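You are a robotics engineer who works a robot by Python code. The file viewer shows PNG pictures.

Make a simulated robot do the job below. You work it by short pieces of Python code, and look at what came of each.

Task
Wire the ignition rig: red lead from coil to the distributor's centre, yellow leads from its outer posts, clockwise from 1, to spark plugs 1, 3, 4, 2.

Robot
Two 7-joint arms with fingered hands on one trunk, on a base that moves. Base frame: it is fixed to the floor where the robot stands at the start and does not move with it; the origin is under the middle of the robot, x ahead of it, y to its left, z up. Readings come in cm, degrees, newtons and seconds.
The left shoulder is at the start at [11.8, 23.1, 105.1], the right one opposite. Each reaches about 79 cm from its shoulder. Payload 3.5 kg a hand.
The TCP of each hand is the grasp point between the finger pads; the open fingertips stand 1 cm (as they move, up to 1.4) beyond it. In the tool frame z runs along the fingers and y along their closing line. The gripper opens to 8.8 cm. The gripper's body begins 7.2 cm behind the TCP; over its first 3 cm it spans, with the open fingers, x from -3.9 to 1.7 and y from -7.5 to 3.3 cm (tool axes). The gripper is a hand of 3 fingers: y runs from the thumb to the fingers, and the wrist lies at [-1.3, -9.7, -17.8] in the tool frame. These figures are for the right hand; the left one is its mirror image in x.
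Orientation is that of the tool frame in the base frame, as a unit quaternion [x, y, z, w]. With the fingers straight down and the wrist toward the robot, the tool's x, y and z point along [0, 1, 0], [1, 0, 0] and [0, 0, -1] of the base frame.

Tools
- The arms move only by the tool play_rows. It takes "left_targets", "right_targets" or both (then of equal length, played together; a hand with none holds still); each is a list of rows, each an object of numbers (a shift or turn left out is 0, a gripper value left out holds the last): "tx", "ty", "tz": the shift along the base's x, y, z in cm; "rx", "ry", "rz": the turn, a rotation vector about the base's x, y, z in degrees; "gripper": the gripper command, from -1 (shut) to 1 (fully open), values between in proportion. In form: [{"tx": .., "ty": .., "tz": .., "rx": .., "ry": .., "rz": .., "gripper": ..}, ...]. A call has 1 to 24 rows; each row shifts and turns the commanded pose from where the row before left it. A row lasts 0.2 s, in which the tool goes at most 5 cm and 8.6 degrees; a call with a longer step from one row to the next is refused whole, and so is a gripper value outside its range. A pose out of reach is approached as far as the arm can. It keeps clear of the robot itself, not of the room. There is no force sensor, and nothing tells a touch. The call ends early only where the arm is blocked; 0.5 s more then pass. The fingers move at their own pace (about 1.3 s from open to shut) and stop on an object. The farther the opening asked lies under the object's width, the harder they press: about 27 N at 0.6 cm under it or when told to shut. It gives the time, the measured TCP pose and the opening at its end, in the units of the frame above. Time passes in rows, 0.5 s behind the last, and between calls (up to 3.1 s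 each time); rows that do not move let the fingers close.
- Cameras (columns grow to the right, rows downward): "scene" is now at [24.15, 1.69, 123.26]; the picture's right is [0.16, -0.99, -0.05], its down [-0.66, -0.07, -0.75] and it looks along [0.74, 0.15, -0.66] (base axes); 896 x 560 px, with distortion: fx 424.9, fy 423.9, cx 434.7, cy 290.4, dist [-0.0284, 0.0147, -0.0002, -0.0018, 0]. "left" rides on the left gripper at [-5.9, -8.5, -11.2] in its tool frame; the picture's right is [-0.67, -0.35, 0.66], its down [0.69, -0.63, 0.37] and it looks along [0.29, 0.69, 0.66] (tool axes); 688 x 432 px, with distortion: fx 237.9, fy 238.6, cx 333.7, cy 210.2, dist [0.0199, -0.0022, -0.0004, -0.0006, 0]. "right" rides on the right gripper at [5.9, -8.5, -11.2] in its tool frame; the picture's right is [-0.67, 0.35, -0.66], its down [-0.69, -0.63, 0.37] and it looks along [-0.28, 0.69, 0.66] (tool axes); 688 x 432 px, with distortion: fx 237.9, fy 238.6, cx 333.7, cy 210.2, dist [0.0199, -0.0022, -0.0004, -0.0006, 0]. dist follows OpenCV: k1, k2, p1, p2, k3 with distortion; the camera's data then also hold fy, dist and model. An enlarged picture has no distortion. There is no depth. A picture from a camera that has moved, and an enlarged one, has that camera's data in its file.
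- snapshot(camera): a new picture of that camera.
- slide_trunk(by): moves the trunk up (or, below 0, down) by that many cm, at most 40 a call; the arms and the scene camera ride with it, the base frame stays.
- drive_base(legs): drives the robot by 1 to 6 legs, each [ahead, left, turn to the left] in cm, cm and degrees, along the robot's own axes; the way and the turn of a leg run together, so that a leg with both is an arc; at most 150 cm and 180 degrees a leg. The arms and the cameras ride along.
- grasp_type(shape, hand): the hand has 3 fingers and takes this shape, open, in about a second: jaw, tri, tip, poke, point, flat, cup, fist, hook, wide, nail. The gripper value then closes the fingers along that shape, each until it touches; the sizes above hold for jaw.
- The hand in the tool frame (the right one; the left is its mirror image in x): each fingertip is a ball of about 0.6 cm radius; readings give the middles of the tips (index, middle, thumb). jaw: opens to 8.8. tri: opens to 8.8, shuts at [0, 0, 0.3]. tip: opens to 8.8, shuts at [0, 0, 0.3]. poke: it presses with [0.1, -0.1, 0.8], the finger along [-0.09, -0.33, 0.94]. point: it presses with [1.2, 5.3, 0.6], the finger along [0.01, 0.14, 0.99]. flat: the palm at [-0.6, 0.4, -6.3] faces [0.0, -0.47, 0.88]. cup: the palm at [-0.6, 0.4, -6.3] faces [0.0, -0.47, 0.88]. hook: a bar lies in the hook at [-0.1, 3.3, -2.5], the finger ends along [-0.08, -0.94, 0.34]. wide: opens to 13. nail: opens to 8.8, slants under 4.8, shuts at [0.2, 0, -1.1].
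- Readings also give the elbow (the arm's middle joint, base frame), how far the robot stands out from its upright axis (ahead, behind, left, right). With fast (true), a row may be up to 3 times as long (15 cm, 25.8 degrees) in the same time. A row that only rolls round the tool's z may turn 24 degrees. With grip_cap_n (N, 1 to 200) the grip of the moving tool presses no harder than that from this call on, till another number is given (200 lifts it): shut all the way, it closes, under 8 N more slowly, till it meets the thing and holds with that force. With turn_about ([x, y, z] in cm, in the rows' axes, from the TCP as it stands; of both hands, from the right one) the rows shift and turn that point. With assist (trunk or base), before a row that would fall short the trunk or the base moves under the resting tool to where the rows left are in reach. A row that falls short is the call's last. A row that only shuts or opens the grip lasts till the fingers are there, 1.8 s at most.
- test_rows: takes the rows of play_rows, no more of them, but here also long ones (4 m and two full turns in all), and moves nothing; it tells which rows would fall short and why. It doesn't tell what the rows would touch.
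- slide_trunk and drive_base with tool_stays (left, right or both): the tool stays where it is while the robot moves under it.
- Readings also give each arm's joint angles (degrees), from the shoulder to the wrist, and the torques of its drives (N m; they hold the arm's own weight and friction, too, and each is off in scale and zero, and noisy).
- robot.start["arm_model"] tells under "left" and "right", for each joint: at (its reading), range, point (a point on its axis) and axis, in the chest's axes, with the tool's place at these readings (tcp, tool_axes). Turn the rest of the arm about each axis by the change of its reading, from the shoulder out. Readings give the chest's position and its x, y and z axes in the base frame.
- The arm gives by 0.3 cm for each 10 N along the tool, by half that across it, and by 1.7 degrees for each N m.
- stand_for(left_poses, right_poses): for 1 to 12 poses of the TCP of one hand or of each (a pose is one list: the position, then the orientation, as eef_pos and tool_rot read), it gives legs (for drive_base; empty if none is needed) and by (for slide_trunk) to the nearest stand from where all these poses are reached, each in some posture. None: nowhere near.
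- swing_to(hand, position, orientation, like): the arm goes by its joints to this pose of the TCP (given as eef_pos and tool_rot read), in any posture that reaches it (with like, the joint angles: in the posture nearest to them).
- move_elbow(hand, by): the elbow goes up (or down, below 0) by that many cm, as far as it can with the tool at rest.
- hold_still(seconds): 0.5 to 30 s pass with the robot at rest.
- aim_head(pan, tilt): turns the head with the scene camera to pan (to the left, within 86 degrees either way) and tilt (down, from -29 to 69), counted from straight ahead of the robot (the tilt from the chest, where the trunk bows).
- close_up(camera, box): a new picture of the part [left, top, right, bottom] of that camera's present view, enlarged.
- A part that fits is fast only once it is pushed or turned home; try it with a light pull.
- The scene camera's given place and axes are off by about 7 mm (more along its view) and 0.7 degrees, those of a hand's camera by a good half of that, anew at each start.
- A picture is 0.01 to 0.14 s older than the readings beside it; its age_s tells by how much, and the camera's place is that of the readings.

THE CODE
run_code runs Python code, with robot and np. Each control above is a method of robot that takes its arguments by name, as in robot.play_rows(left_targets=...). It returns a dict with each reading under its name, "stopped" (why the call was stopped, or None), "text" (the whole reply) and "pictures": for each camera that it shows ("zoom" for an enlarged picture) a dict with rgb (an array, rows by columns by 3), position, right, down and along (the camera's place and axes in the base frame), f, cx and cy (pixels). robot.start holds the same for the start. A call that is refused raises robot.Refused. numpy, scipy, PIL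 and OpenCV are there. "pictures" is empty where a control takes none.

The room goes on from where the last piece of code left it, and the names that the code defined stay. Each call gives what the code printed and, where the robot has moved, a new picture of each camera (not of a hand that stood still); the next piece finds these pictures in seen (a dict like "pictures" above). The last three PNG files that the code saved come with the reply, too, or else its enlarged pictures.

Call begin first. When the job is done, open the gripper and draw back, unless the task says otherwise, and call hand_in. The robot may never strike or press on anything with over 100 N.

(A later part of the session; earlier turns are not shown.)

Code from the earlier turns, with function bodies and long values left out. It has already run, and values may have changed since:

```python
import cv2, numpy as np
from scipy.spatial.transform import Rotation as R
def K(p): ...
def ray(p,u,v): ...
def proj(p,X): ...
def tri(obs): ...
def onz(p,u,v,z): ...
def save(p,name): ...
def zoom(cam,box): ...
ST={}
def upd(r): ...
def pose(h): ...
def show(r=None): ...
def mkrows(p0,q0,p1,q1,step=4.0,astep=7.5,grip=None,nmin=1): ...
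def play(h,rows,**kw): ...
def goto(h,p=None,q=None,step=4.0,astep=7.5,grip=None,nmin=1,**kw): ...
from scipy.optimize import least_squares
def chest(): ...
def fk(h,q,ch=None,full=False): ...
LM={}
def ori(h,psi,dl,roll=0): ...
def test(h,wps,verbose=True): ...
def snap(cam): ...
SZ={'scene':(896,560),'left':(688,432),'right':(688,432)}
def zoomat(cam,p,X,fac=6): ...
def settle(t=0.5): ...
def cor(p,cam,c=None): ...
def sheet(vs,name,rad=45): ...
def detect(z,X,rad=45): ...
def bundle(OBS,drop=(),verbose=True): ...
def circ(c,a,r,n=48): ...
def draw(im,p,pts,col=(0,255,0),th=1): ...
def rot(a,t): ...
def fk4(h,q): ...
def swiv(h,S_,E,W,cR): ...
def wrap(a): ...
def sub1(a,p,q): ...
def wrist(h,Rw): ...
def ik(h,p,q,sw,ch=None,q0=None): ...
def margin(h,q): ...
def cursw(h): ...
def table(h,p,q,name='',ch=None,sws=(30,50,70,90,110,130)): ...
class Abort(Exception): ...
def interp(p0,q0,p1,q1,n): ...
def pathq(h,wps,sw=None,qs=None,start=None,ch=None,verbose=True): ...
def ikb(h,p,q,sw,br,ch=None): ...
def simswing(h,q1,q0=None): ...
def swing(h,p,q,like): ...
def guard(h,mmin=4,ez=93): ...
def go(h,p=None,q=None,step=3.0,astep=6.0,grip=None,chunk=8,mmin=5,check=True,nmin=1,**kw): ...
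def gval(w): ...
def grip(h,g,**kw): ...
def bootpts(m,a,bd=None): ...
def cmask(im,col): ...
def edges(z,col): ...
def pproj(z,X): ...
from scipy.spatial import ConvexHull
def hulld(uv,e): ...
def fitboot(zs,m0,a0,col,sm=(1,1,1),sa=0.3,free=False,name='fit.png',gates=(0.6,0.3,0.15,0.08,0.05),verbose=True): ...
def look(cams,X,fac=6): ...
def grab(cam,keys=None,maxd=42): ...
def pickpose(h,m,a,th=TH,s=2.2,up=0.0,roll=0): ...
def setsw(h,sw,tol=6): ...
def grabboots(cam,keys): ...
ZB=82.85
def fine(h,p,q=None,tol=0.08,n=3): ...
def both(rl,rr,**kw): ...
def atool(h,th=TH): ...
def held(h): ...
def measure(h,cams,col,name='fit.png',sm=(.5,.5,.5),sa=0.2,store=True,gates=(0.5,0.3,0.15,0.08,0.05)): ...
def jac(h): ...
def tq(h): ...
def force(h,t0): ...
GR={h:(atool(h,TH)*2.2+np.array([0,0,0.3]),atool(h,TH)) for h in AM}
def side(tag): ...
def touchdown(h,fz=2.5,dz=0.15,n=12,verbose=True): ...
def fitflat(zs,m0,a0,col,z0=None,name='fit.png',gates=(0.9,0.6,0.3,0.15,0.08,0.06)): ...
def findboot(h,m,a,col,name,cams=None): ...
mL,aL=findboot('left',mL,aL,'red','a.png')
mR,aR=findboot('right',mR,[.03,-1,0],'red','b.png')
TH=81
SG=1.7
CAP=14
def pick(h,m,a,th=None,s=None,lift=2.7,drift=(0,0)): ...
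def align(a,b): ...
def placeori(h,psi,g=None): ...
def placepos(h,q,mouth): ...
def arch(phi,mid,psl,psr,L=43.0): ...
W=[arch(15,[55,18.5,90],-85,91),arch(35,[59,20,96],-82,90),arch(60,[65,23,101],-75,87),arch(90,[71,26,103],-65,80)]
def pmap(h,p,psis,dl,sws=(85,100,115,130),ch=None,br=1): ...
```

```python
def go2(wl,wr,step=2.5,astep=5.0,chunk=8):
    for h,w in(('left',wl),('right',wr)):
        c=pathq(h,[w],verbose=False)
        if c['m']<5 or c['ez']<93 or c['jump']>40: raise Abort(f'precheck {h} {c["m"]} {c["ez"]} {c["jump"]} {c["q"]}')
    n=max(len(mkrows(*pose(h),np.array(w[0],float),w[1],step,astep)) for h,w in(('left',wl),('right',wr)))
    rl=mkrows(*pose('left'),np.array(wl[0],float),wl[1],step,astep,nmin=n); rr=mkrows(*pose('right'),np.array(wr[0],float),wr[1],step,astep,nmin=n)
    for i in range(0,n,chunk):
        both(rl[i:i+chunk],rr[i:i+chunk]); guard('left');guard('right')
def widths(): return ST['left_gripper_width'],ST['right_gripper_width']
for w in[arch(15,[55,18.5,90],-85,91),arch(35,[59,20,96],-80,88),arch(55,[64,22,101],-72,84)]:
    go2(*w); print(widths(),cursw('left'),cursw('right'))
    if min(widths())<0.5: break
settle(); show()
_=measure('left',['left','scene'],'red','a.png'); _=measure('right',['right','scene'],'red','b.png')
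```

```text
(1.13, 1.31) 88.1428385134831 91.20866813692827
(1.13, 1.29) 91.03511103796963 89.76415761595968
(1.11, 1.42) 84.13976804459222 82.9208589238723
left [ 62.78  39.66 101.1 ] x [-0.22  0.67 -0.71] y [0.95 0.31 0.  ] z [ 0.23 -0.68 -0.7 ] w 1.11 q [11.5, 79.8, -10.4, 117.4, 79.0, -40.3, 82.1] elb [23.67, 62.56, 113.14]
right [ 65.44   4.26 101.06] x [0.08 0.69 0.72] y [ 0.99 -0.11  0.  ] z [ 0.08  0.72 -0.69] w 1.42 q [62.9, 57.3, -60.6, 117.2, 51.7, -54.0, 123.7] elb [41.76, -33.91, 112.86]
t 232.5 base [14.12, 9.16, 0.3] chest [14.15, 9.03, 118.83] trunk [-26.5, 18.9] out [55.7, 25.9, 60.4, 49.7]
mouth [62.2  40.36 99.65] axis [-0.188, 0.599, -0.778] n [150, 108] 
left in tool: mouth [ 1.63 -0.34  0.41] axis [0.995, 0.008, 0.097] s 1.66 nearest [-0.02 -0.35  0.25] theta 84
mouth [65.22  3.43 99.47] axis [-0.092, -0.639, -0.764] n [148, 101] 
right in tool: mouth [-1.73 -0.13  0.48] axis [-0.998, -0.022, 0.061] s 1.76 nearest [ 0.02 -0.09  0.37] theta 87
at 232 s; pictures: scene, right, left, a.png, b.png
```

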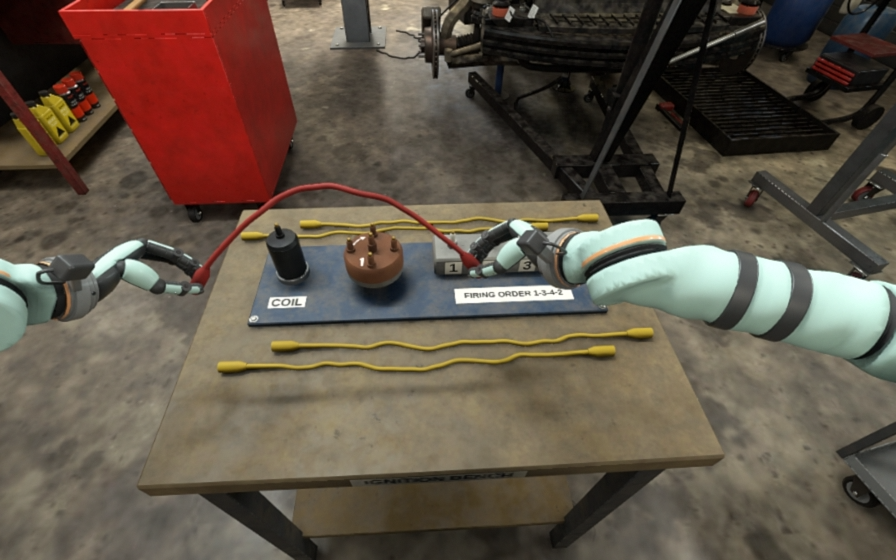

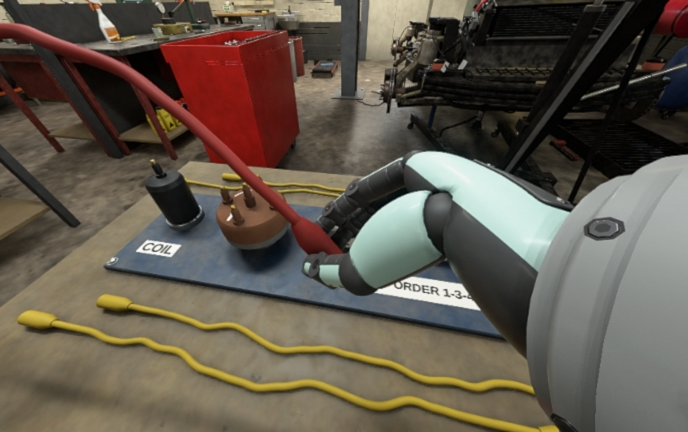

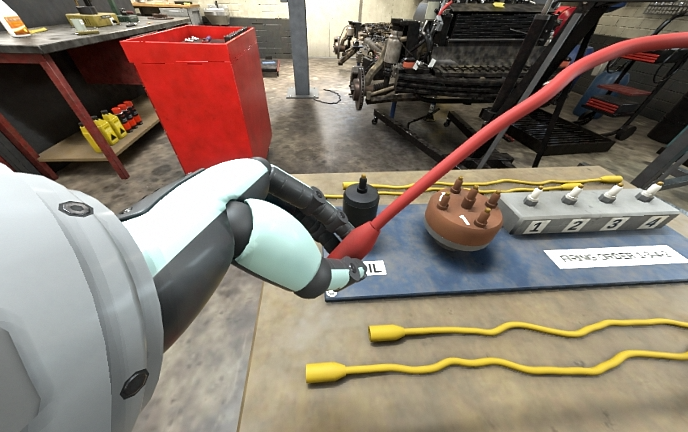

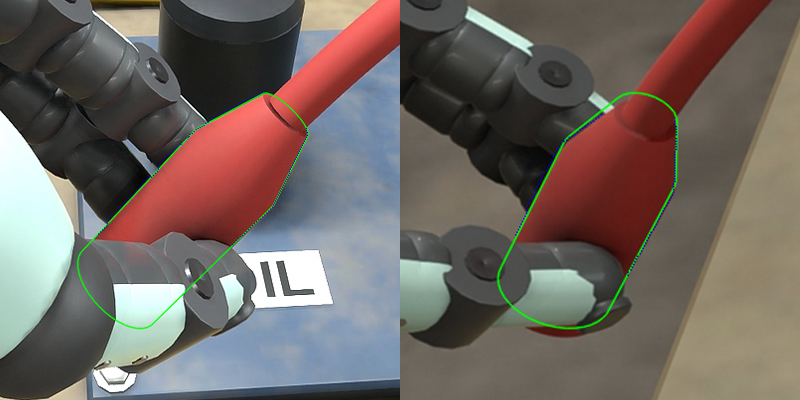

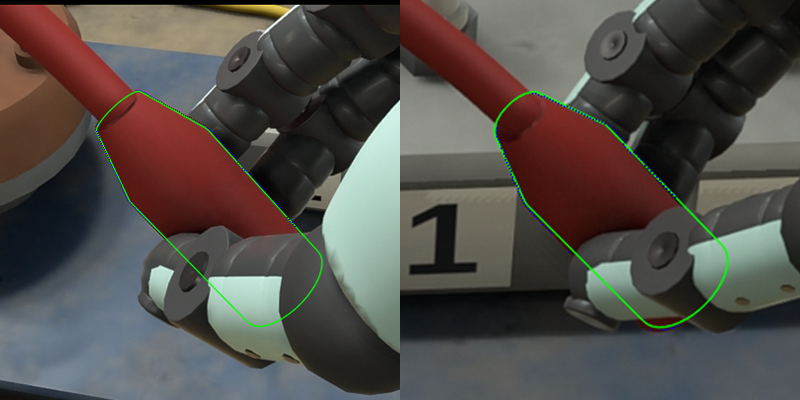

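```python
tl=([70,38.5,103],placeori('left',-55)); tr=([71,12.5,103],placeori('right',72))
ql=ikb('left',*tl,108,1); qr=ikb('right',*tr,108,1); print(ql,qr)
simswing('left',ql); print(); simswing('right',qr)
```

```text
[ 46.58  83.92 -67.83 108.89 114.76  34.47  39.24] [ 83.32  41.97 -98.97  99.77 130.1   56.7   19.04]
    [ 62.6   39.66 101.14] wrist [ 49.08  49.55 112.59] elb [ 23.36  62.32 112.95]
    [ 62.97  36.   101.53] wrist [ 50.05  48.57 110.83] elb [ 24.85  62.12 113.34]
    [ 63.66  33.7  102.26] wrist [ 50.8   47.79 109.16] elb [ 26.22  61.9  113.86]
    [ 64.83  32.82 102.99] wrist [ 51.34  47.27 107.57] elb [ 27.47  61.66 114.51]
    [ 66.42  33.35 103.44] wrist [ 51.68  47.04 106.09] elb [ 28.58  61.43 115.27]
    [ 68.25  35.26 103.46] wrist [ 51.85  47.12 104.74] elb [ 29.55  61.19 116.13]
    [ 70.    38.5  102.99] wrist [ 51.85  47.55 103.54] elb [ 30.37  60.97 117.08]

    [ 65.32   4.21 101.19] wrist [ 54.08  -8.31 112.54] elb [ 41.9  -34.33 112.86]
    [ 60.44   9.83 100.48] wrist [ 54.62  -6.65 110.78] elb [ 43.19 -32.9  113.2 ]
    [ 57.54  13.77 102.07] wrist [ 55.02  -5.13 109.03] elb [ 44.4  -31.42 113.66]
    [ 57.61  16.14 104.36] wrist [ 55.34  -3.81 107.3 ] elb [ 45.5  -29.9  114.25]
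    [ 60.59  16.93 105.78] wrist [ 55.62  -2.74 105.62] elb [ 46.51 -28.34 114.95]
    [ 65.54  15.86 105.37] wrist [ 55.91  -1.95 104.04] elb [ 47.4  -26.77 115.75]
    [ 71.    12.5  102.99] wrist [ 56.28  -1.47 102.59] elb [ 48.18 -25.18 116.65]
at 232 s; pictures: none, as the robot has not moved
```

```python
def crossing(h,p,sw1,sw2,d1s=(40,34,28,22),d2s=(12,6,0),ch=None,psis=None):
    out=[]
    for ps in (psis or (range(60,125,4) if h=='right' else range(-124,-40,4))):
        A=[(d,ik(h,p,ori(h,ps,d),sw1,ch)) for d in d1s]; B=[(d,ik(h,p,ori(h,ps,d),sw2,ch)) for d in d2s]
        for d1,a in A:
            for d2,b in B:
                if a is None or b is None or not a[0] or not b[0]: continue
                qa,qb=a[0][0],b[0][1]
                if min(margin(h,qa),margin(h,qb))<10 or min(abs(qa[5]),abs(qb[5]))<12: continue
                dev=np.linalg.norm(fk(h,(qa+qb)/2,ch)[0]-p)
                out.append((abs(qa[4]-qb[4])+abs(qa[6]-qb[6])+dev*10,ps,d1,d2,qa,qb,dev))
    out.sort(key=lambda o:o[0])
    for o in out[:3]: print(h,o[1:4],np.round(o[4]),np.round(o[5]),round(o[6],1))
    return out[0]
cl=crossing('left',np.array([68,39,103.]),85,100); cr=crossing('right',np.array([68,9,103.]),85,105)
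```

```text
left (-68, 40, 6) [ 28.  79. -25. 110.  76. -37.  89.] [ 29.  82. -45. 102.  61.  18.  94.] 1.2
left (-68, 34, 6) [ 25.  79. -23. 109.  78. -29.  85.] [ 29.  82. -45. 102.  61.  18.  94.] 1.0
left (-68, 40, 0) [ 28.  79. -25. 110.  76. -37.  89.] [ 29.  80. -47. 100.  60.  26.  93.] 1.5
right (100, 40, 12) [ 71.  51. -65. 100.  78. -35.  85.] [ 79.  53. -90.  94.  65.  17.  93.] 1.1
right (100, 40, 6) [ 71.  51. -65. 100.  78. -35.  85.] [ 77.  52. -90.  92.  63.  24.  93.] 1.4
right (100, 34, 12) [ 69.  52. -65.  99.  80. -28.  81.] [ 79.  53. -90.  94.  65.  17.  93.] 0.9
at 232 s; pictures: none, as the robot has not moved
```

```python
go2(([67,39,103],ori('left',-68,36)),([67,8,103],ori('right',100,36))); print(widths(),cursw('left'),cursw('right'),ST['left_joint angles'],ST['right_joint angles'])
for h,p,ps,sw in(('left',[68,38.5,103],-68,102),('right',[68,11,103],100,105)):
    q=ori(h,ps,6); q1=ikb(h,p,q,sw,1); simswing(h,q1); swing(h,p,q,q1); print(widths(),ST[h+'_joint angles'])
go2(([71,38,103],placeori('left',-55)),([71,14,103],placeori('right',78)))
settle(); show(); print(cursw('left'),cursw('right'))
_=measure('left',['left','scene','right'],'red','a.png'); _=measure('right',['right','scene','left'],'red','b.png')
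```

```text
(1.12, 1.41) 77.04354897231595 91.09406966125677 [18.9, 73.4, -12.9, 110.9, 78.8, -39.2, 83.8] [73.5, 56.0, -71.1, 103.2, 76.4, -24.9, 86.5]
    [ 66.8   39.15 103.17] wrist [ 52.16  49.62 112.53] elb [ 25.93  61.13 110.41]
    [ 67.53  38.13 103.01] wrist [ 52.63  49.36 110.97] elb [ 26.45  61.2  111.13]
    [ 68.04  37.48 102.89] wrist [ 52.91  49.32 109.42] elb [ 26.9   61.26 111.86]
    [ 68.34  37.19 102.82] wrist [ 53.03  49.5  107.88] elb [ 27.28  61.32 112.6 ]
    [ 68.43  37.28 102.8 ] wrist [ 52.97  49.91 106.38] elb [ 27.57  61.39 113.35]
    [ 68.32  37.72 102.86] wrist [ 52.74  50.54 104.95] elb [ 27.8   61.46 114.1 ]
    [ 68.   38.5 103. ] wrist [ 52.35  51.4  103.59] elb [ 27.95  61.53 114.87]
(1.1, 1.33) [30.5, 81.8, -47.1, 103.0, 64.7, 19.1, 89.6]
    [ 66.86   7.9  103.2 ] wrist [ 59.94  -8.71 112.58] elb [ 44.18 -32.42 116.43]
    [ 67.07   8.94 103.03] wrist [ 60.32  -8.45 111.01] elb [ 44.55 -31.87 116.33]
    [ 67.28   9.76 102.91] wrist [ 60.65  -8.26 109.46] elb [ 44.91 -31.32 116.24]
    [ 67.49  10.38 102.86] wrist [ 60.93  -8.14 107.93] elb [ 45.26 -30.78 116.17]
    [ 67.68  10.78 102.85] wrist [ 61.17  -8.1  106.44] elb [ 45.6  -30.23 116.1 ]
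    [ 67.85  10.99 102.9 ] wrist [ 61.37  -8.13 104.99] elb [ 45.92 -29.67 116.05]
    [ 68.    11.   102.99] wrist [ 61.56  -8.24 103.59] elb [ 46.23 -29.12 116.01]
(1.1, 1.34) [76.6, 49.3, -89.4, 91.6, 67.6, 22.1, 89.4]
left [ 70.96  38.02 102.87] x [-0.06  0.07 -1.  ] y [ 0.82  0.58 -0.01] z [ 0.57 -0.81 -0.1 ] w 1.14 q [34.2, 77.9, -49.4, 107.0, 124.0, 26.2, 28.0] elb [29.23, 60.56, 113.23]
right [ 70.92  14.1  102.95] x [-0.02  0.07  1.  ] y [ 0.98 -0.21  0.03] z [ 0.21  0.98 -0.07] w 1.42 q [75.9, 41.5, -88.7, 96.5, 128.8, 42.9, 18.7] elb [47.3, -26.18, 113.59]
t 240.0 base [14.12, 9.16, 0.3] chest [14.03, 9.05, 119.16] trunk [-26.5, 18.9] out [60.9, 25.9, 58.4, 41.8]
96.66458636458246 98.44380857949686
mouth [ 70.74  37.76 101.36] axis [-0.08, 0.008, -0.997] n [138, 114, 213] 
left in tool: mouth [ 1.5  -0.31  0.23] axis [0.998, -0.049, 0.043] s 1.52 nearest [-0.02 -0.23  0.16] theta 88
mouth [ 70.85  14.36 101.18] axis [0.05, -0.051, -0.997] n [0, 101, 108] 
right in tool: mouth [-1.75 -0.18  0.36] axis [-0.999, 0.029, 0.027] s 1.75 nearest [ 0.   -0.23  0.31] theta 88
at 240 s; pictures: scene, right, left, a.png, b.png
```

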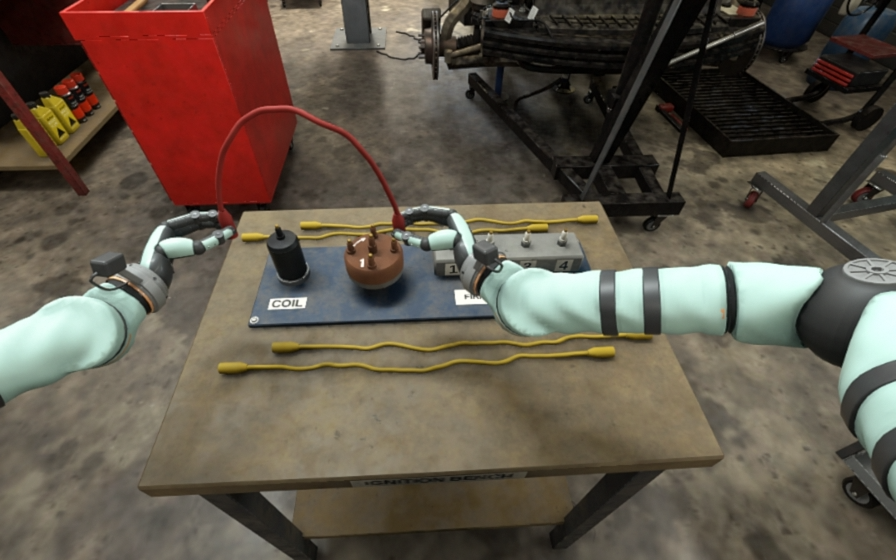

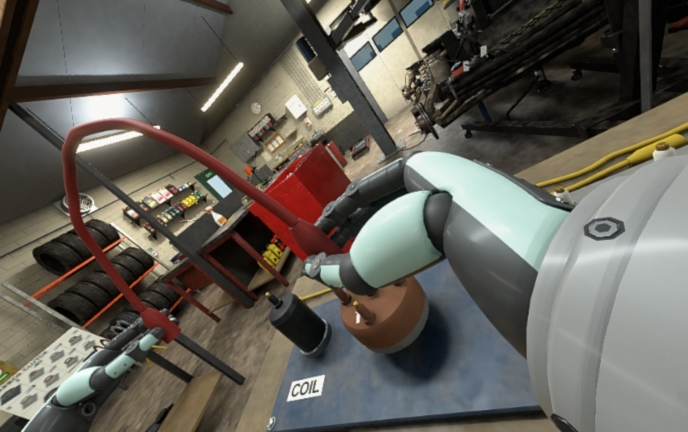

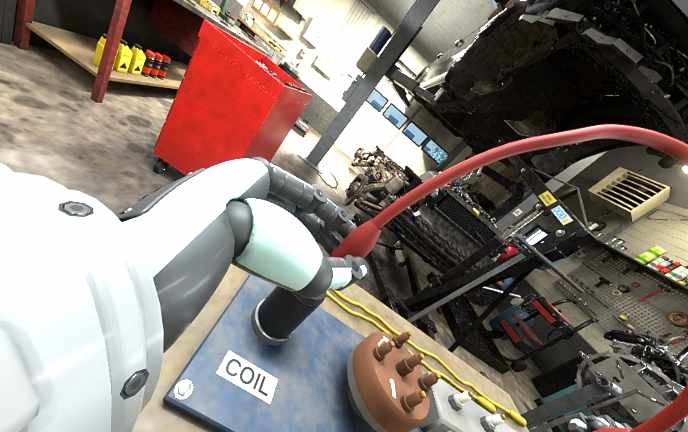

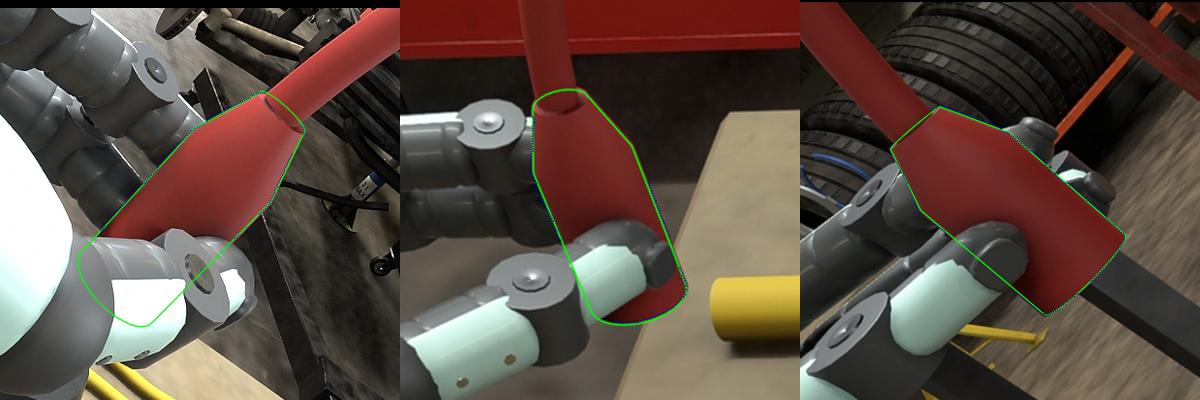

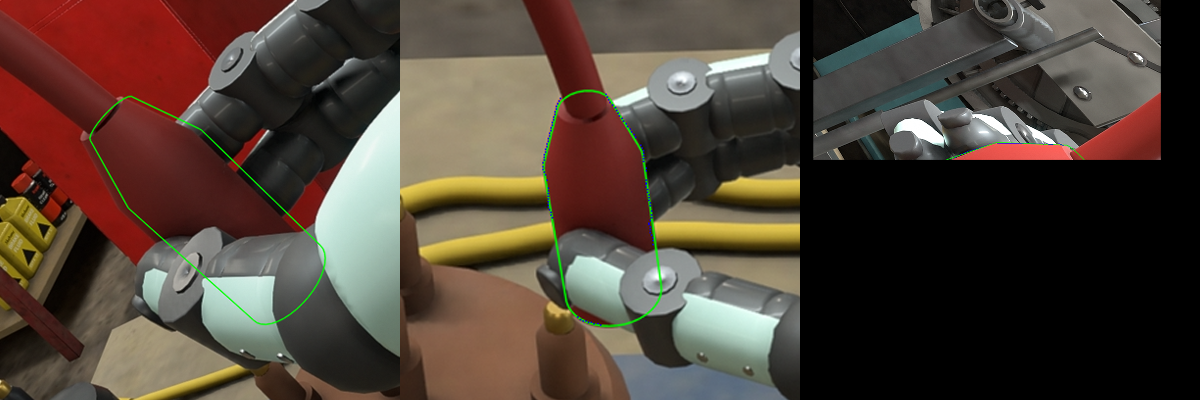

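```python
def anchored(cams,X,post):
    zs=[]
    for c in cams:
        p=cor(snap(c),c); u,v=proj(p,X); W,H=SZ[c]
        if not(10<u<W-10 and 10<v<H-10) or (X-p['position'])@p['along']<2: continue
        d=np.linalg.norm(X-p['position']); ob=d/((X-p['position'])@p['along'])
        z=cor(zoomat(c,p,X,min(6,max(1.5,d*H/p['f']/8.0/ob**1.5))),c)
        if post:
            b,(u,v),rpx=detect(z,LM[post],rad=14)
            if b is not None:
                s=((LM[post]-z['position'])@z['along'])/z['f']; print('   ',c,'nub offset cm',np.round([(b[1]-u)*s,(b[2]-v)*s],3).tolist(),'area',round(b[4],2))
                z['nub']=(b[1]-u,b[2]-v)
        z['cam']=c; zs.append(z)
    return zs
def overlay(zs,m,a,post,name):
    ims=[]
    for z in zs:
        im=z['rgb'].copy(); uv=pproj(z,bootpts(m,a)); hv=uv[ConvexHull(uv).vertices]
        cv2.polylines(im,[np.round(hv*16).astype(np.int32)],True,(0,255,0),1,cv2.LINE_AA,4)
        pts=uv
        if post:
            for dz,r_ in[(0.27,0.22),(-1.9,0.72)]:
                cc=circ(LM[post]+[0,0,dz],[0,0,1],r_); draw(im,z,cc,(0,255,255)); pts=np.vstack([pts,pproj(z,cc)])
        c=(pts.max(0)+pts.min(0))/2; s=max(np.ptp(pts,axis=0).max()*0.7,60)
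        ims.append(cv2.warpAffine(im,np.array([[220/s,0,220-c[0]*220/s],[0,220/s,220-c[1]*220/s]]),(440,440),flags=cv2.INTER_CUBIC))
    save(np.hstack(ims),name)
def mrel(h,post,col,cams=('left','scene','right'),name='a.png',shift=True,store=True,sm=(.3,.3,.3),sa=0.1,gates=(0.3,0.15,0.08,0.05)):
    m,a=held(h); zs=anchored(cams,m-1.0*a,post)
    if shift:
        for z in zs:
            if 'nub' in z:
                s=((LM[post]-z['position'])@z['along'])/z['f']
                if np.hypot(*z['nub'])*s<0.25: z['cx']+=z['nub'][0]; z['cy']+=z['nub'][1]
    m,a=fitboot(zs,m,a,col,sm=sm,sa=sa,name=None,gates=gates); overlay(zs,m,a,post,name)
    p,q=pose(h); g=(q.inv().apply(m-p),q.inv().apply(a)); c=g[0]-g[1]*(g[0]@g[1])
    print(h,[z['cam'] for z in zs],'s',round(g[0]@g[1],2),'nearest',c,'theta',round(np.degrees(np.arccos(g[1][2]))),'| mouth-nub',m-LM[post],'tilt',round(np.degrees(np.arccos(-a[2])),1),'w',ST[h+'_gripper_width'])
    if store: GR[h]=g
    return m,a
def over(h,post,psi,dz):
    q=placeori(h,psi); return placepos(h,q,LM[post]+[0,0,dz]),q
go2(over('left','C',-52,4),over('right','DC',80,5))
go('left',*over('left','C',-52,1.2),step=1); print(fine('left',*over('left','C',-52,1.2))); show()
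_=mrel('left','C','red')
```

```text
[ 0.16 -0.07 -0.05]
left [80.85 35.94 97.37] x [ 0.02  0.06 -1.  ] y [0.79 0.61 0.05] z [ 0.62 -0.79 -0.04] w 0.98 q [38.2, 50.5, -41.6, 76.2, 95.0, 16.3, 44.5] elb [35.71, 52.83, 103.39]
right [ 79.55  19.55 100.56] x [0.03 0.02 1.  ] y [ 0.98 -0.18 -0.03] z [ 0.18  0.98 -0.02] w 1.45 q [71.6, 20.9, -75.3, 58.9, 105.5, 18.9, 50.5] elb [47.87, -16.33, 108.61]
t 246.9 base [14.12, 9.16, 0.3] chest [14.11, 8.96, 119.03] trunk [-26.5, 18.9] out [69.6, 25.9, 51.3, 32.0]
    scene nub offset cm [0.01, 0.026] area 1.66
    right nub offset cm [0.001, -0.195] area 1.78
mouth [80.91 35.54 95.75] axis [0.085, -0.071, -0.994] n [123, 73, 201] 
left ['left', 'scene', 'right'] s 1.64 nearest [-0.03 -0.24  0.17] theta 81 | mouth-nub [ 0.3  -0.2   1.05] tilt 6.3 w 0.98
at 247 s; pictures: scene, right, left, a.png
```

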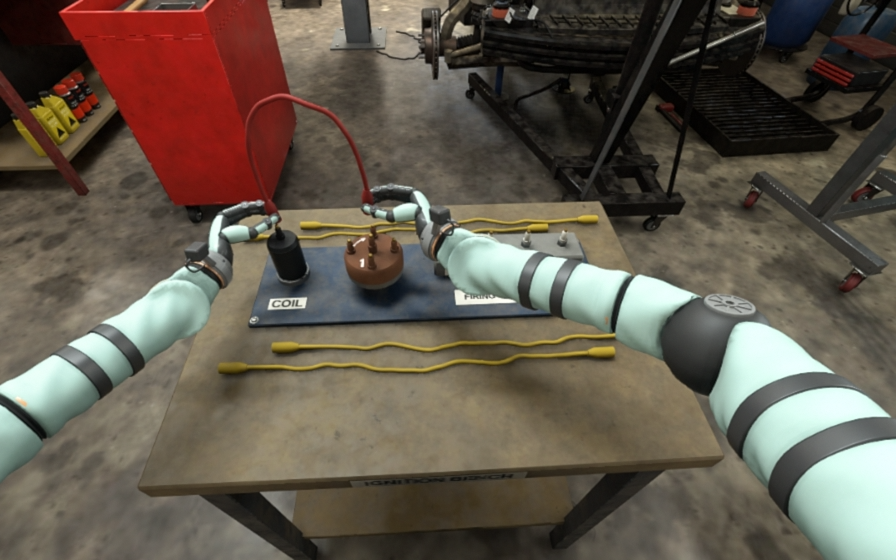

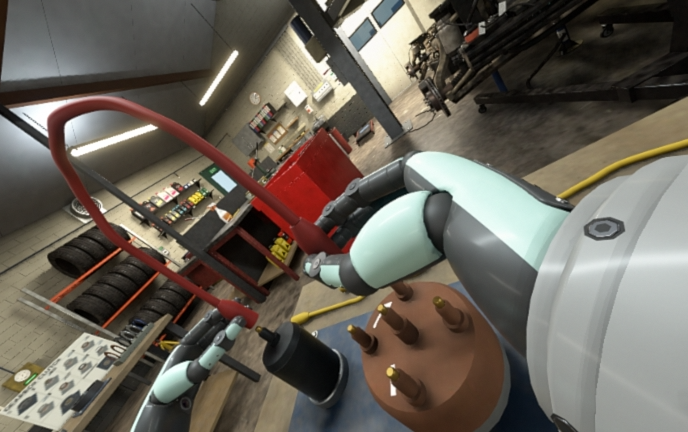

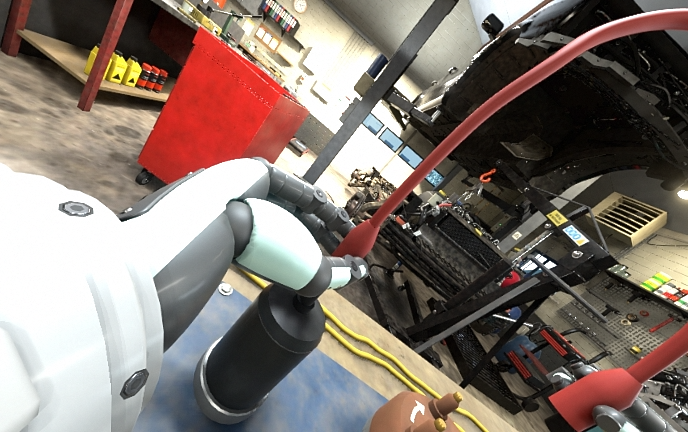

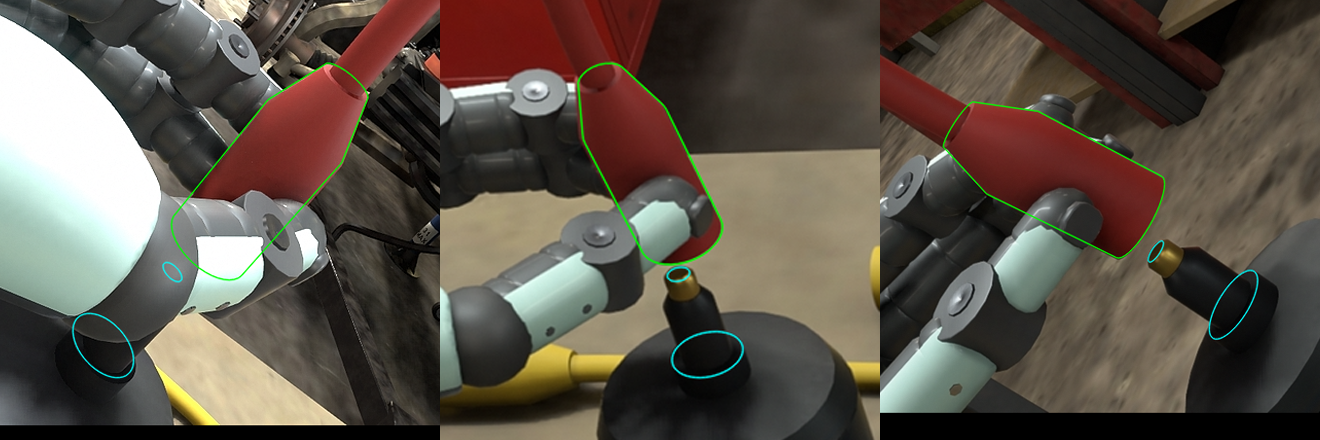

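```python
def correct(h,post,dz,rotate=True):
    m,a=held(h); p,q=pose(h)
    q1=align(a,np.array([0,0,-1.]))*q if rotate else q
    go(h,placepos(h,q1,LM[post]+[0,0,dz]),q1,step=0.5,astep=2.5,check=False,nmin=2); settle()
for i in range(3):
    correct('left','C',0.75); m,a=mrel('left','C','red')
    if np.linalg.norm((m-LM['C'])[:2])<0.09 and -a[2]>np.cos(np.radians(3)): break
show()
```

```text
right nub offset cm [0.065, -0.157] area 1.33
mouth [80.66 35.7  95.39] axis [0.027, 0.0, -1.0] n [125, 87, 191] 
left ['left', 'scene', 'right'] s 1.62 nearest [-0.02 -0.32  0.13] theta 80 | mouth-nub [ 0.05 -0.04  0.69] tilt 1.6 w 0.99
left [80.79 36.   97.01] x [-0.07  0.14 -0.99] y [0.79 0.61 0.03] z [ 0.6  -0.78 -0.15] w 0.99 q [43.7, 56.7, -51.7, 79.4, 118.2, 17.6, 27.4] elb [36.59, 54.44, 106.69]
right [ 79.55  19.55 100.56] x [0.03 0.02 1.  ] y [ 0.98 -0.18 -0.03] z [ 0.18  0.98 -0.02] w 1.45 q [71.6, 20.9, -75.3, 58.9, 105.5, 18.9, 50.5] elb [47.87, -16.33, 108.61]
t 248.5 base [14.12, 9.16, 0.3] chest [14.11, 8.96, 119.03] trunk [-26.5, 18.9] out [69.6, 25.9, 52.5, 32.0]
at 248 s; pictures: scene, left, a.png
```

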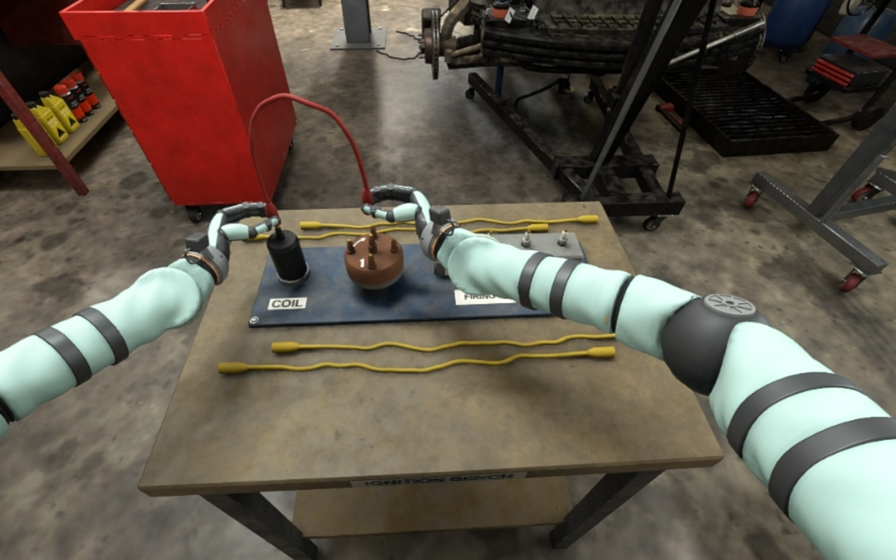

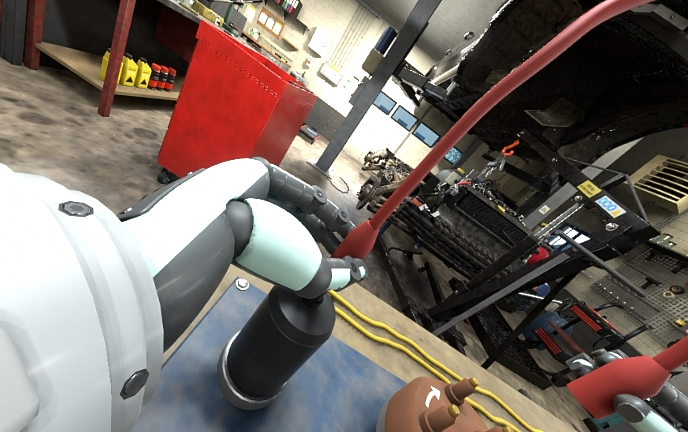

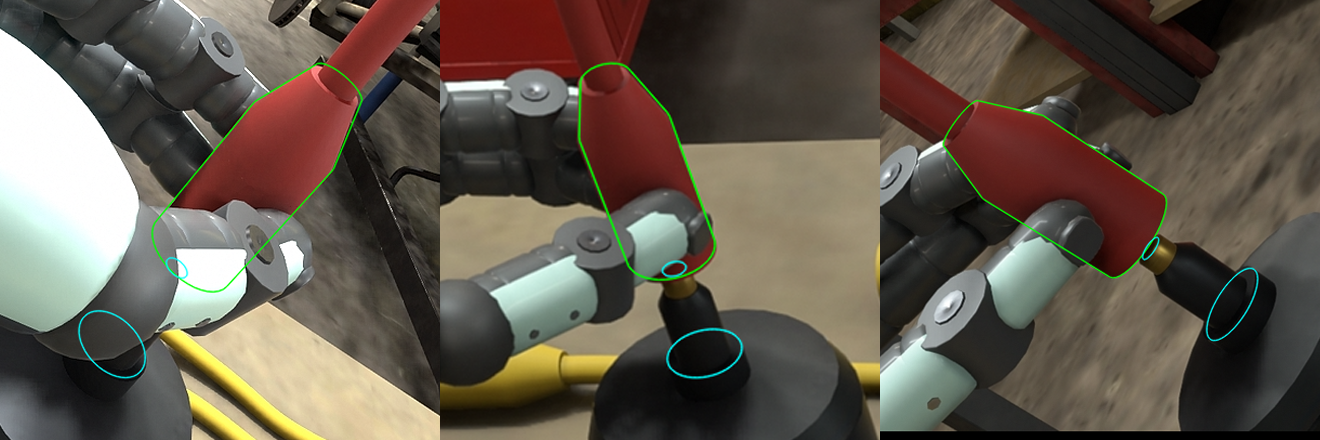

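```python
T0={}
def step(h,**row):
    r=upd(robot.play_rows(**{h+'_targets':[{k:float(v) for k,v in row.items()}]}))
    if r['stopped']: raise Abort(r['stopped'])
def insert(h,post,to=-1.9,fmax=7,dz=0.2,n=20,base=True):
    if base:
        step(h,tz=-0.15); settle(); T0[h]=tq(h)
    for i in range(n):
        m,a=held(h); e=m-LM[post]; F=force(h,T0[h]); print('  ',e,F,ST[h+'_gripper_width'])
        if F[2]>fmax or e[2]<to or ST[h+'_gripper_width']<0.55: break
        lat=-e[:2]*0.6 if np.linalg.norm(e[:2])>0.1 and e[2]>-0.8 else np.zeros(2)
        step(h,tx=lat[0],ty=lat[1],tz=-dz)
insert('left','C')
settle(); _=mrel('left','C','red'); print(force('left',T0['left']))
```

```text
[ 0.02 -0.07  0.7 ] [ 0.  0. -0.] 0.99
   [0.02 0.1  0.44] [-0.43  0.01  0.44] 0.99
   [-0.   -0.13  0.19] [-0.21  0.02  0.14] 0.99
   [-0.03  0.03 -0.01] [ 0.13 -0.2  -0.12] 1.07
   [ 0.03  0.2  -0.29] [ 1.44 -0.08 -0.38] 1.07
   [-0.11 -0.01 -0.23] [-0.09  0.01  0.44] 1.05
   [-0.08  0.01 -0.61] [ 1.16 -0.24  0.52] 1.05
   [ 0.12  0.04 -0.85] [0.76 1.21 3.32] 0.98
   [-0.09 -0.04 -0.85] [-0.07  1.15  6.51] 1.04
   [ 0.04  0.02 -1.18] [2.69 1.2  3.78] 1.04
   [-0.04  0.08 -1.22] [0.81 1.17 4.99] 1.02
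   [-0.07 -0.02 -1.16] [1.   0.55 6.37] 0.97
   [-0.04 -0.01 -1.42] [0.92 2.46 9.32] 0.96
mouth [80.65 35.71 93.4 ] axis [-0.021, 0.016, -1.0] n [127, 20, 192] 
left ['left', 'scene', 'right'] s 1.49 nearest [-0.04 -0.22  0.26] theta 83 | mouth-nub [ 0.04 -0.03 -1.3 ] tilt 1.5 w 0.96
[3.14 2.03 8.48]
at 256 s; pictures: scene, left, a.png
```

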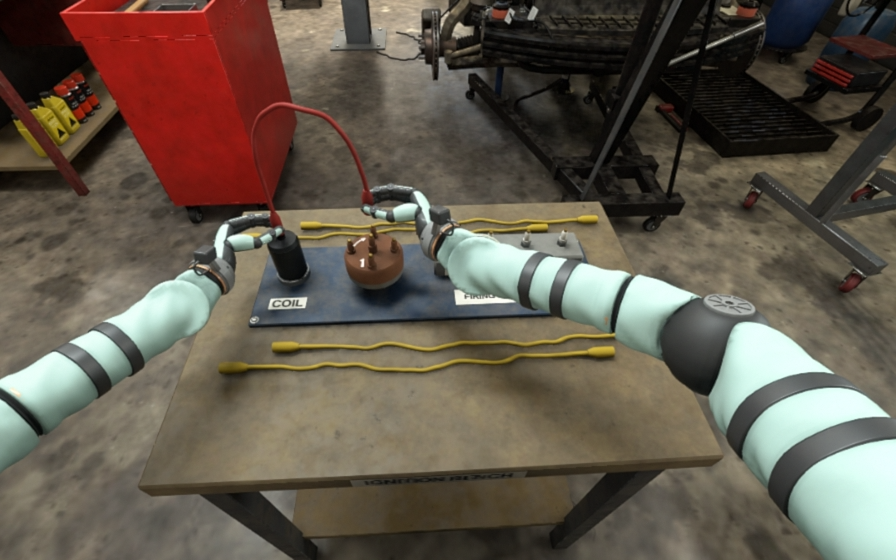

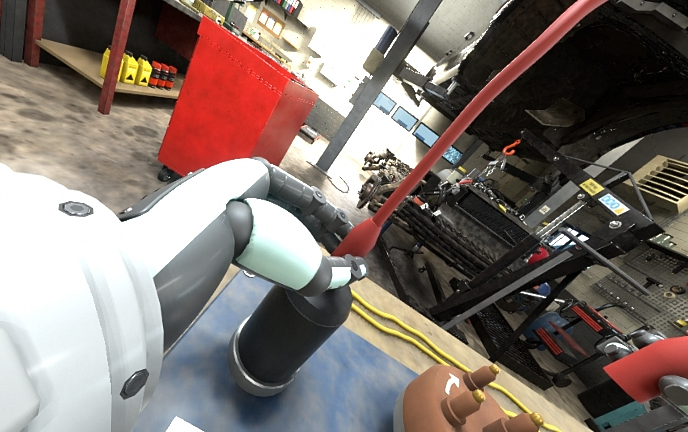

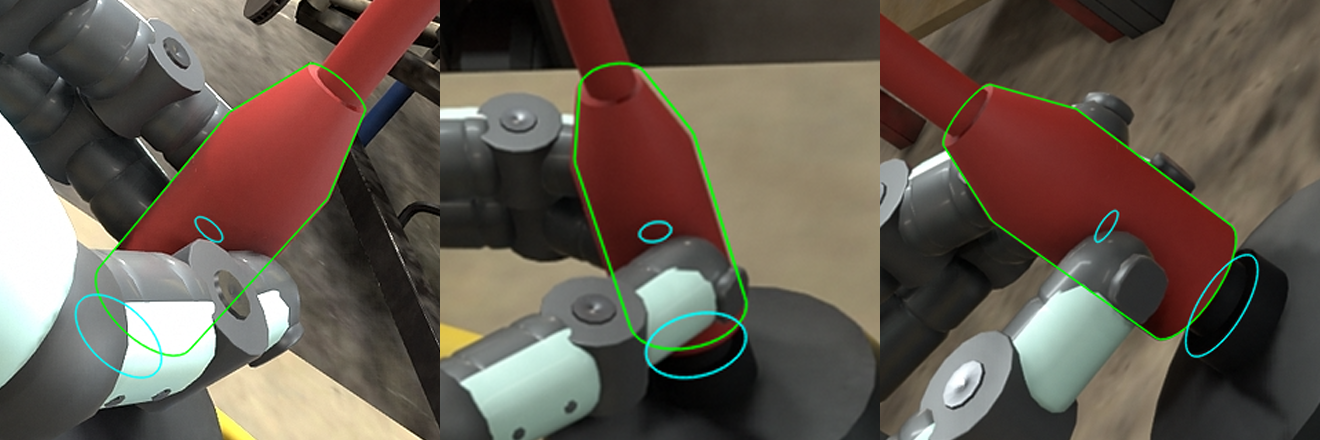

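```python
grip('left',-1,grip_cap_n=24); settle()
insert('left','C',to=-2.2,fmax=16,base=False,n=10)
settle(); _=mrel('left','C','red'); print(force('left',T0['left']))
```

```text
[ 0.03 -0.05 -1.39] [2.92 1.99 6.52] 0.83
   [-0.    0.06 -1.76] [-0.5   2.57  6.53] 0.67
   [ 0.01  0.07 -1.81] [1.14 1.64 8.85] 0.8
   [ 0.11  0.02 -1.87] [ 2.65  2.34 10.15] 0.77
   [ 0.04 -0.13 -1.89] [ 4.4   2.58 12.96] 0.81
   [ 0.02  0.1  -2.14] [-0.29  3.07 12.04] 0.74
   [-0.05 -0.12 -2.22] [ 3.43  2.71 13.78] 0.73
mouth [80.61 35.59 93.32] axis [0.017, -0.011, -1.0] n [165, 0, 191] 
left ['left', 'scene', 'right'] s 0.64 nearest [-0.05 -0.21  0.27] theta 81 | mouth-nub [ 0.   -0.15 -1.38] tilt 1.2 w 0.73
[ 4.16  2.24 13.3 ]
at 261 s; pictures: scene, left, a.png
```

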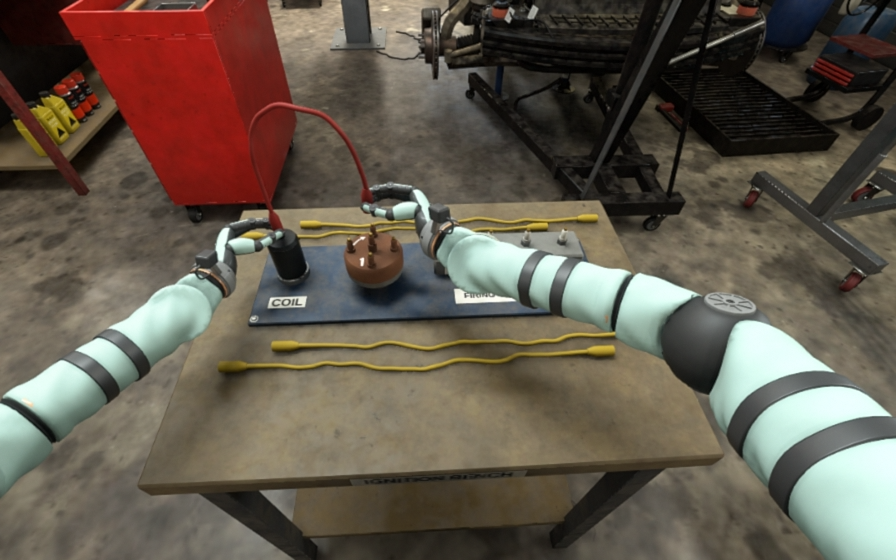

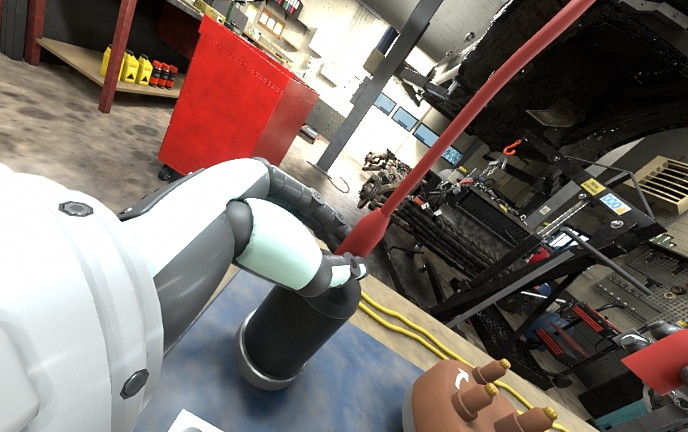

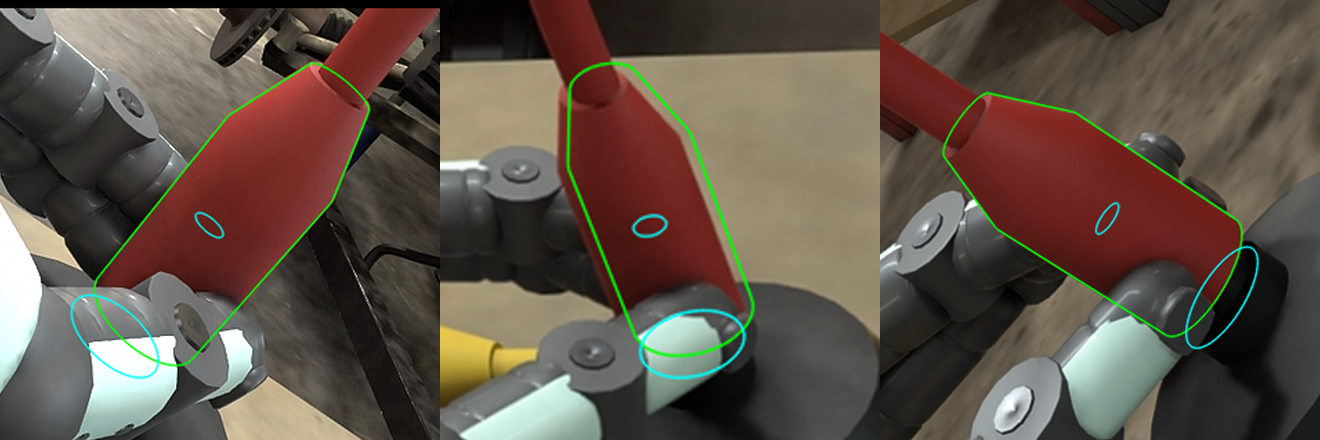

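```python
step('left',tz=0.3); step('left',tz=0.3); settle(); print(force('left',T0['left']))
grip('left',gval(3.2)); settle()
go('left',pose('left')[0]+[0,0,1.6],step=0.5,check=False); settle()
def seatlook(post,cams,name='a.png',dz=-1.2,span=3.5):
    ims=[];zs=[]
    for c in cams:
        X=LM[post]+[0,0,dz]; p=cor(snap(c),c); W,H=SZ[c]; u,v=proj(p,X)
        if not(5<u<W-5 and 5<v<H-5): continue
        z=cor(zoomat(c,p,X,6),c); zs.append(z); uv=pproj(z,X); up=pproj(z,X+[0,0,1])-uv; an=np.degrees(np.arctan2(up[0],-up[1]))
        sc=450/(span*z['f']/((X-z['position'])@z['along']))
        A=cv2.getRotationMatrix2D((float(uv[0]),float(uv[1])),an,sc); A[:,2]+=np.array([225,225])-uv
        im=cv2.warpAffine(z['rgb'],A,(450,450),flags=cv2.INTER_CUBIC); im=(255*(im/255.)**0.65).astype(np.uint8); ims.append(im)
    save(np.hstack(ims),name); return zs
_=seatlook('C',['scene','right','left'])
```

```text
[-1.27  2.27  3.12]
at 267 s; pictures: scene, left, a.png
```

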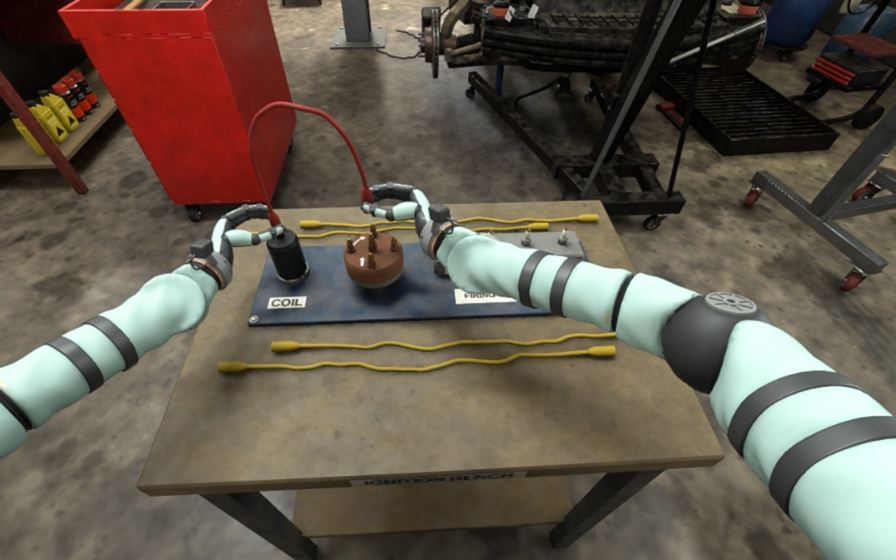

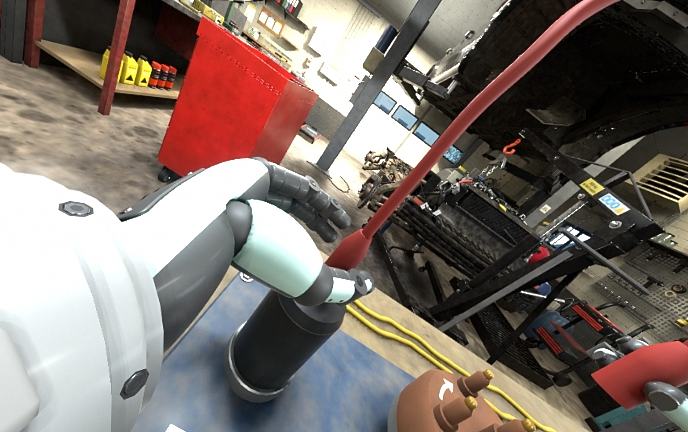

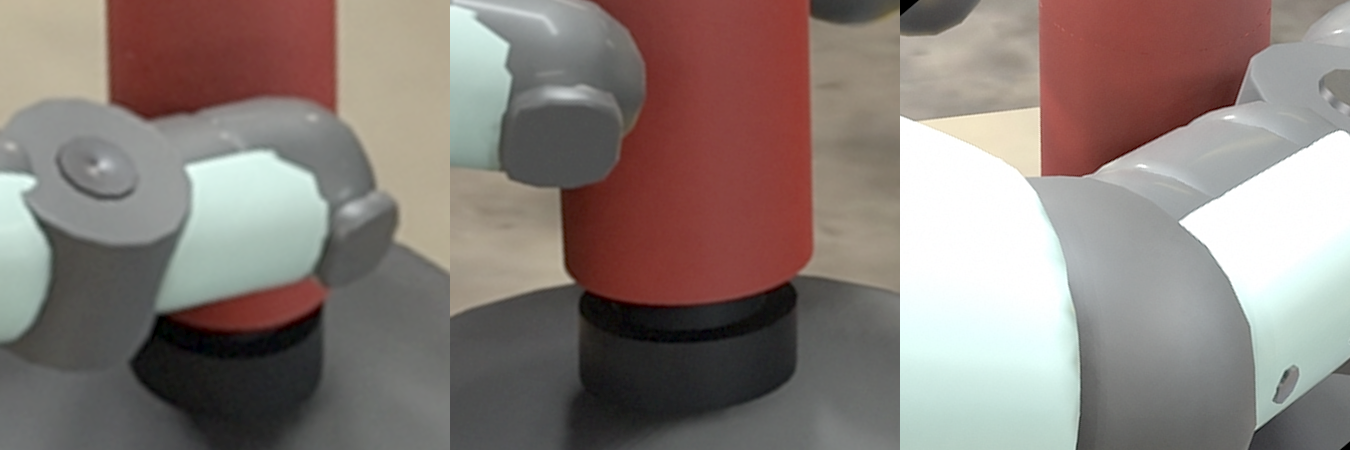

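```python
p,q=pose('left'); mz=LM['C']+[0,0,-1.55]
off=q.apply([0,-0.2,0.15]); tgt=mz+[0,0,3.9]-off
go('left',tgt,step=0.5,check=False); print(fine('left',tgt,n=2))
grip('left',-1,grip_cap_n=200); settle(); print(ST['left_gripper_width'],ST['left_fingertips'])
step('left',tz=-0.15); settle(); T0['left']=tq('left')
for i in range(12):
    step('left',tz=-0.2); F=force('left',T0['left']); print(pose('left')[0]+off-mz,F,ST['left_gripper_width'])
    if F[2]>24: break
_=seatlook('C',['scene','right','left'],dz=0,span=7)
```

```text
[-0.14 -0.21  0.16]
1.05 [[-0.8, 0.38, 0.47], [0.71, 1.1, 0.3], [0.02, -1.49, 0.22]]
[0.07 0.08 4.06] [-0.04 -0.44  3.03] 0.0
[-0.13  0.16  4.  ] [-0.27  0.47  7.86] 0.0
[-0.12  0.15  3.96] [-0.18  0.46 10.69] 0.0
[-0.05  0.11  3.6 ] [0.5  1.22 8.68] 0.0
[-0.06  0.11  3.58] [-1.28  1.48 11.1 ] 0.0
[-0.01  0.16  3.43] [ 0.14  1.6  15.47] 0.0
[0.02 0.19 3.39] [-1.55  1.72 18.6 ] 0.0
[-0.03  0.21  3.38] [-0.29  0.95 21.16] 0.0
[-0.02  0.3   3.31] [-0.32  2.57 24.93] 0.0
at 277 s; pictures: scene, right, left, a.png
```

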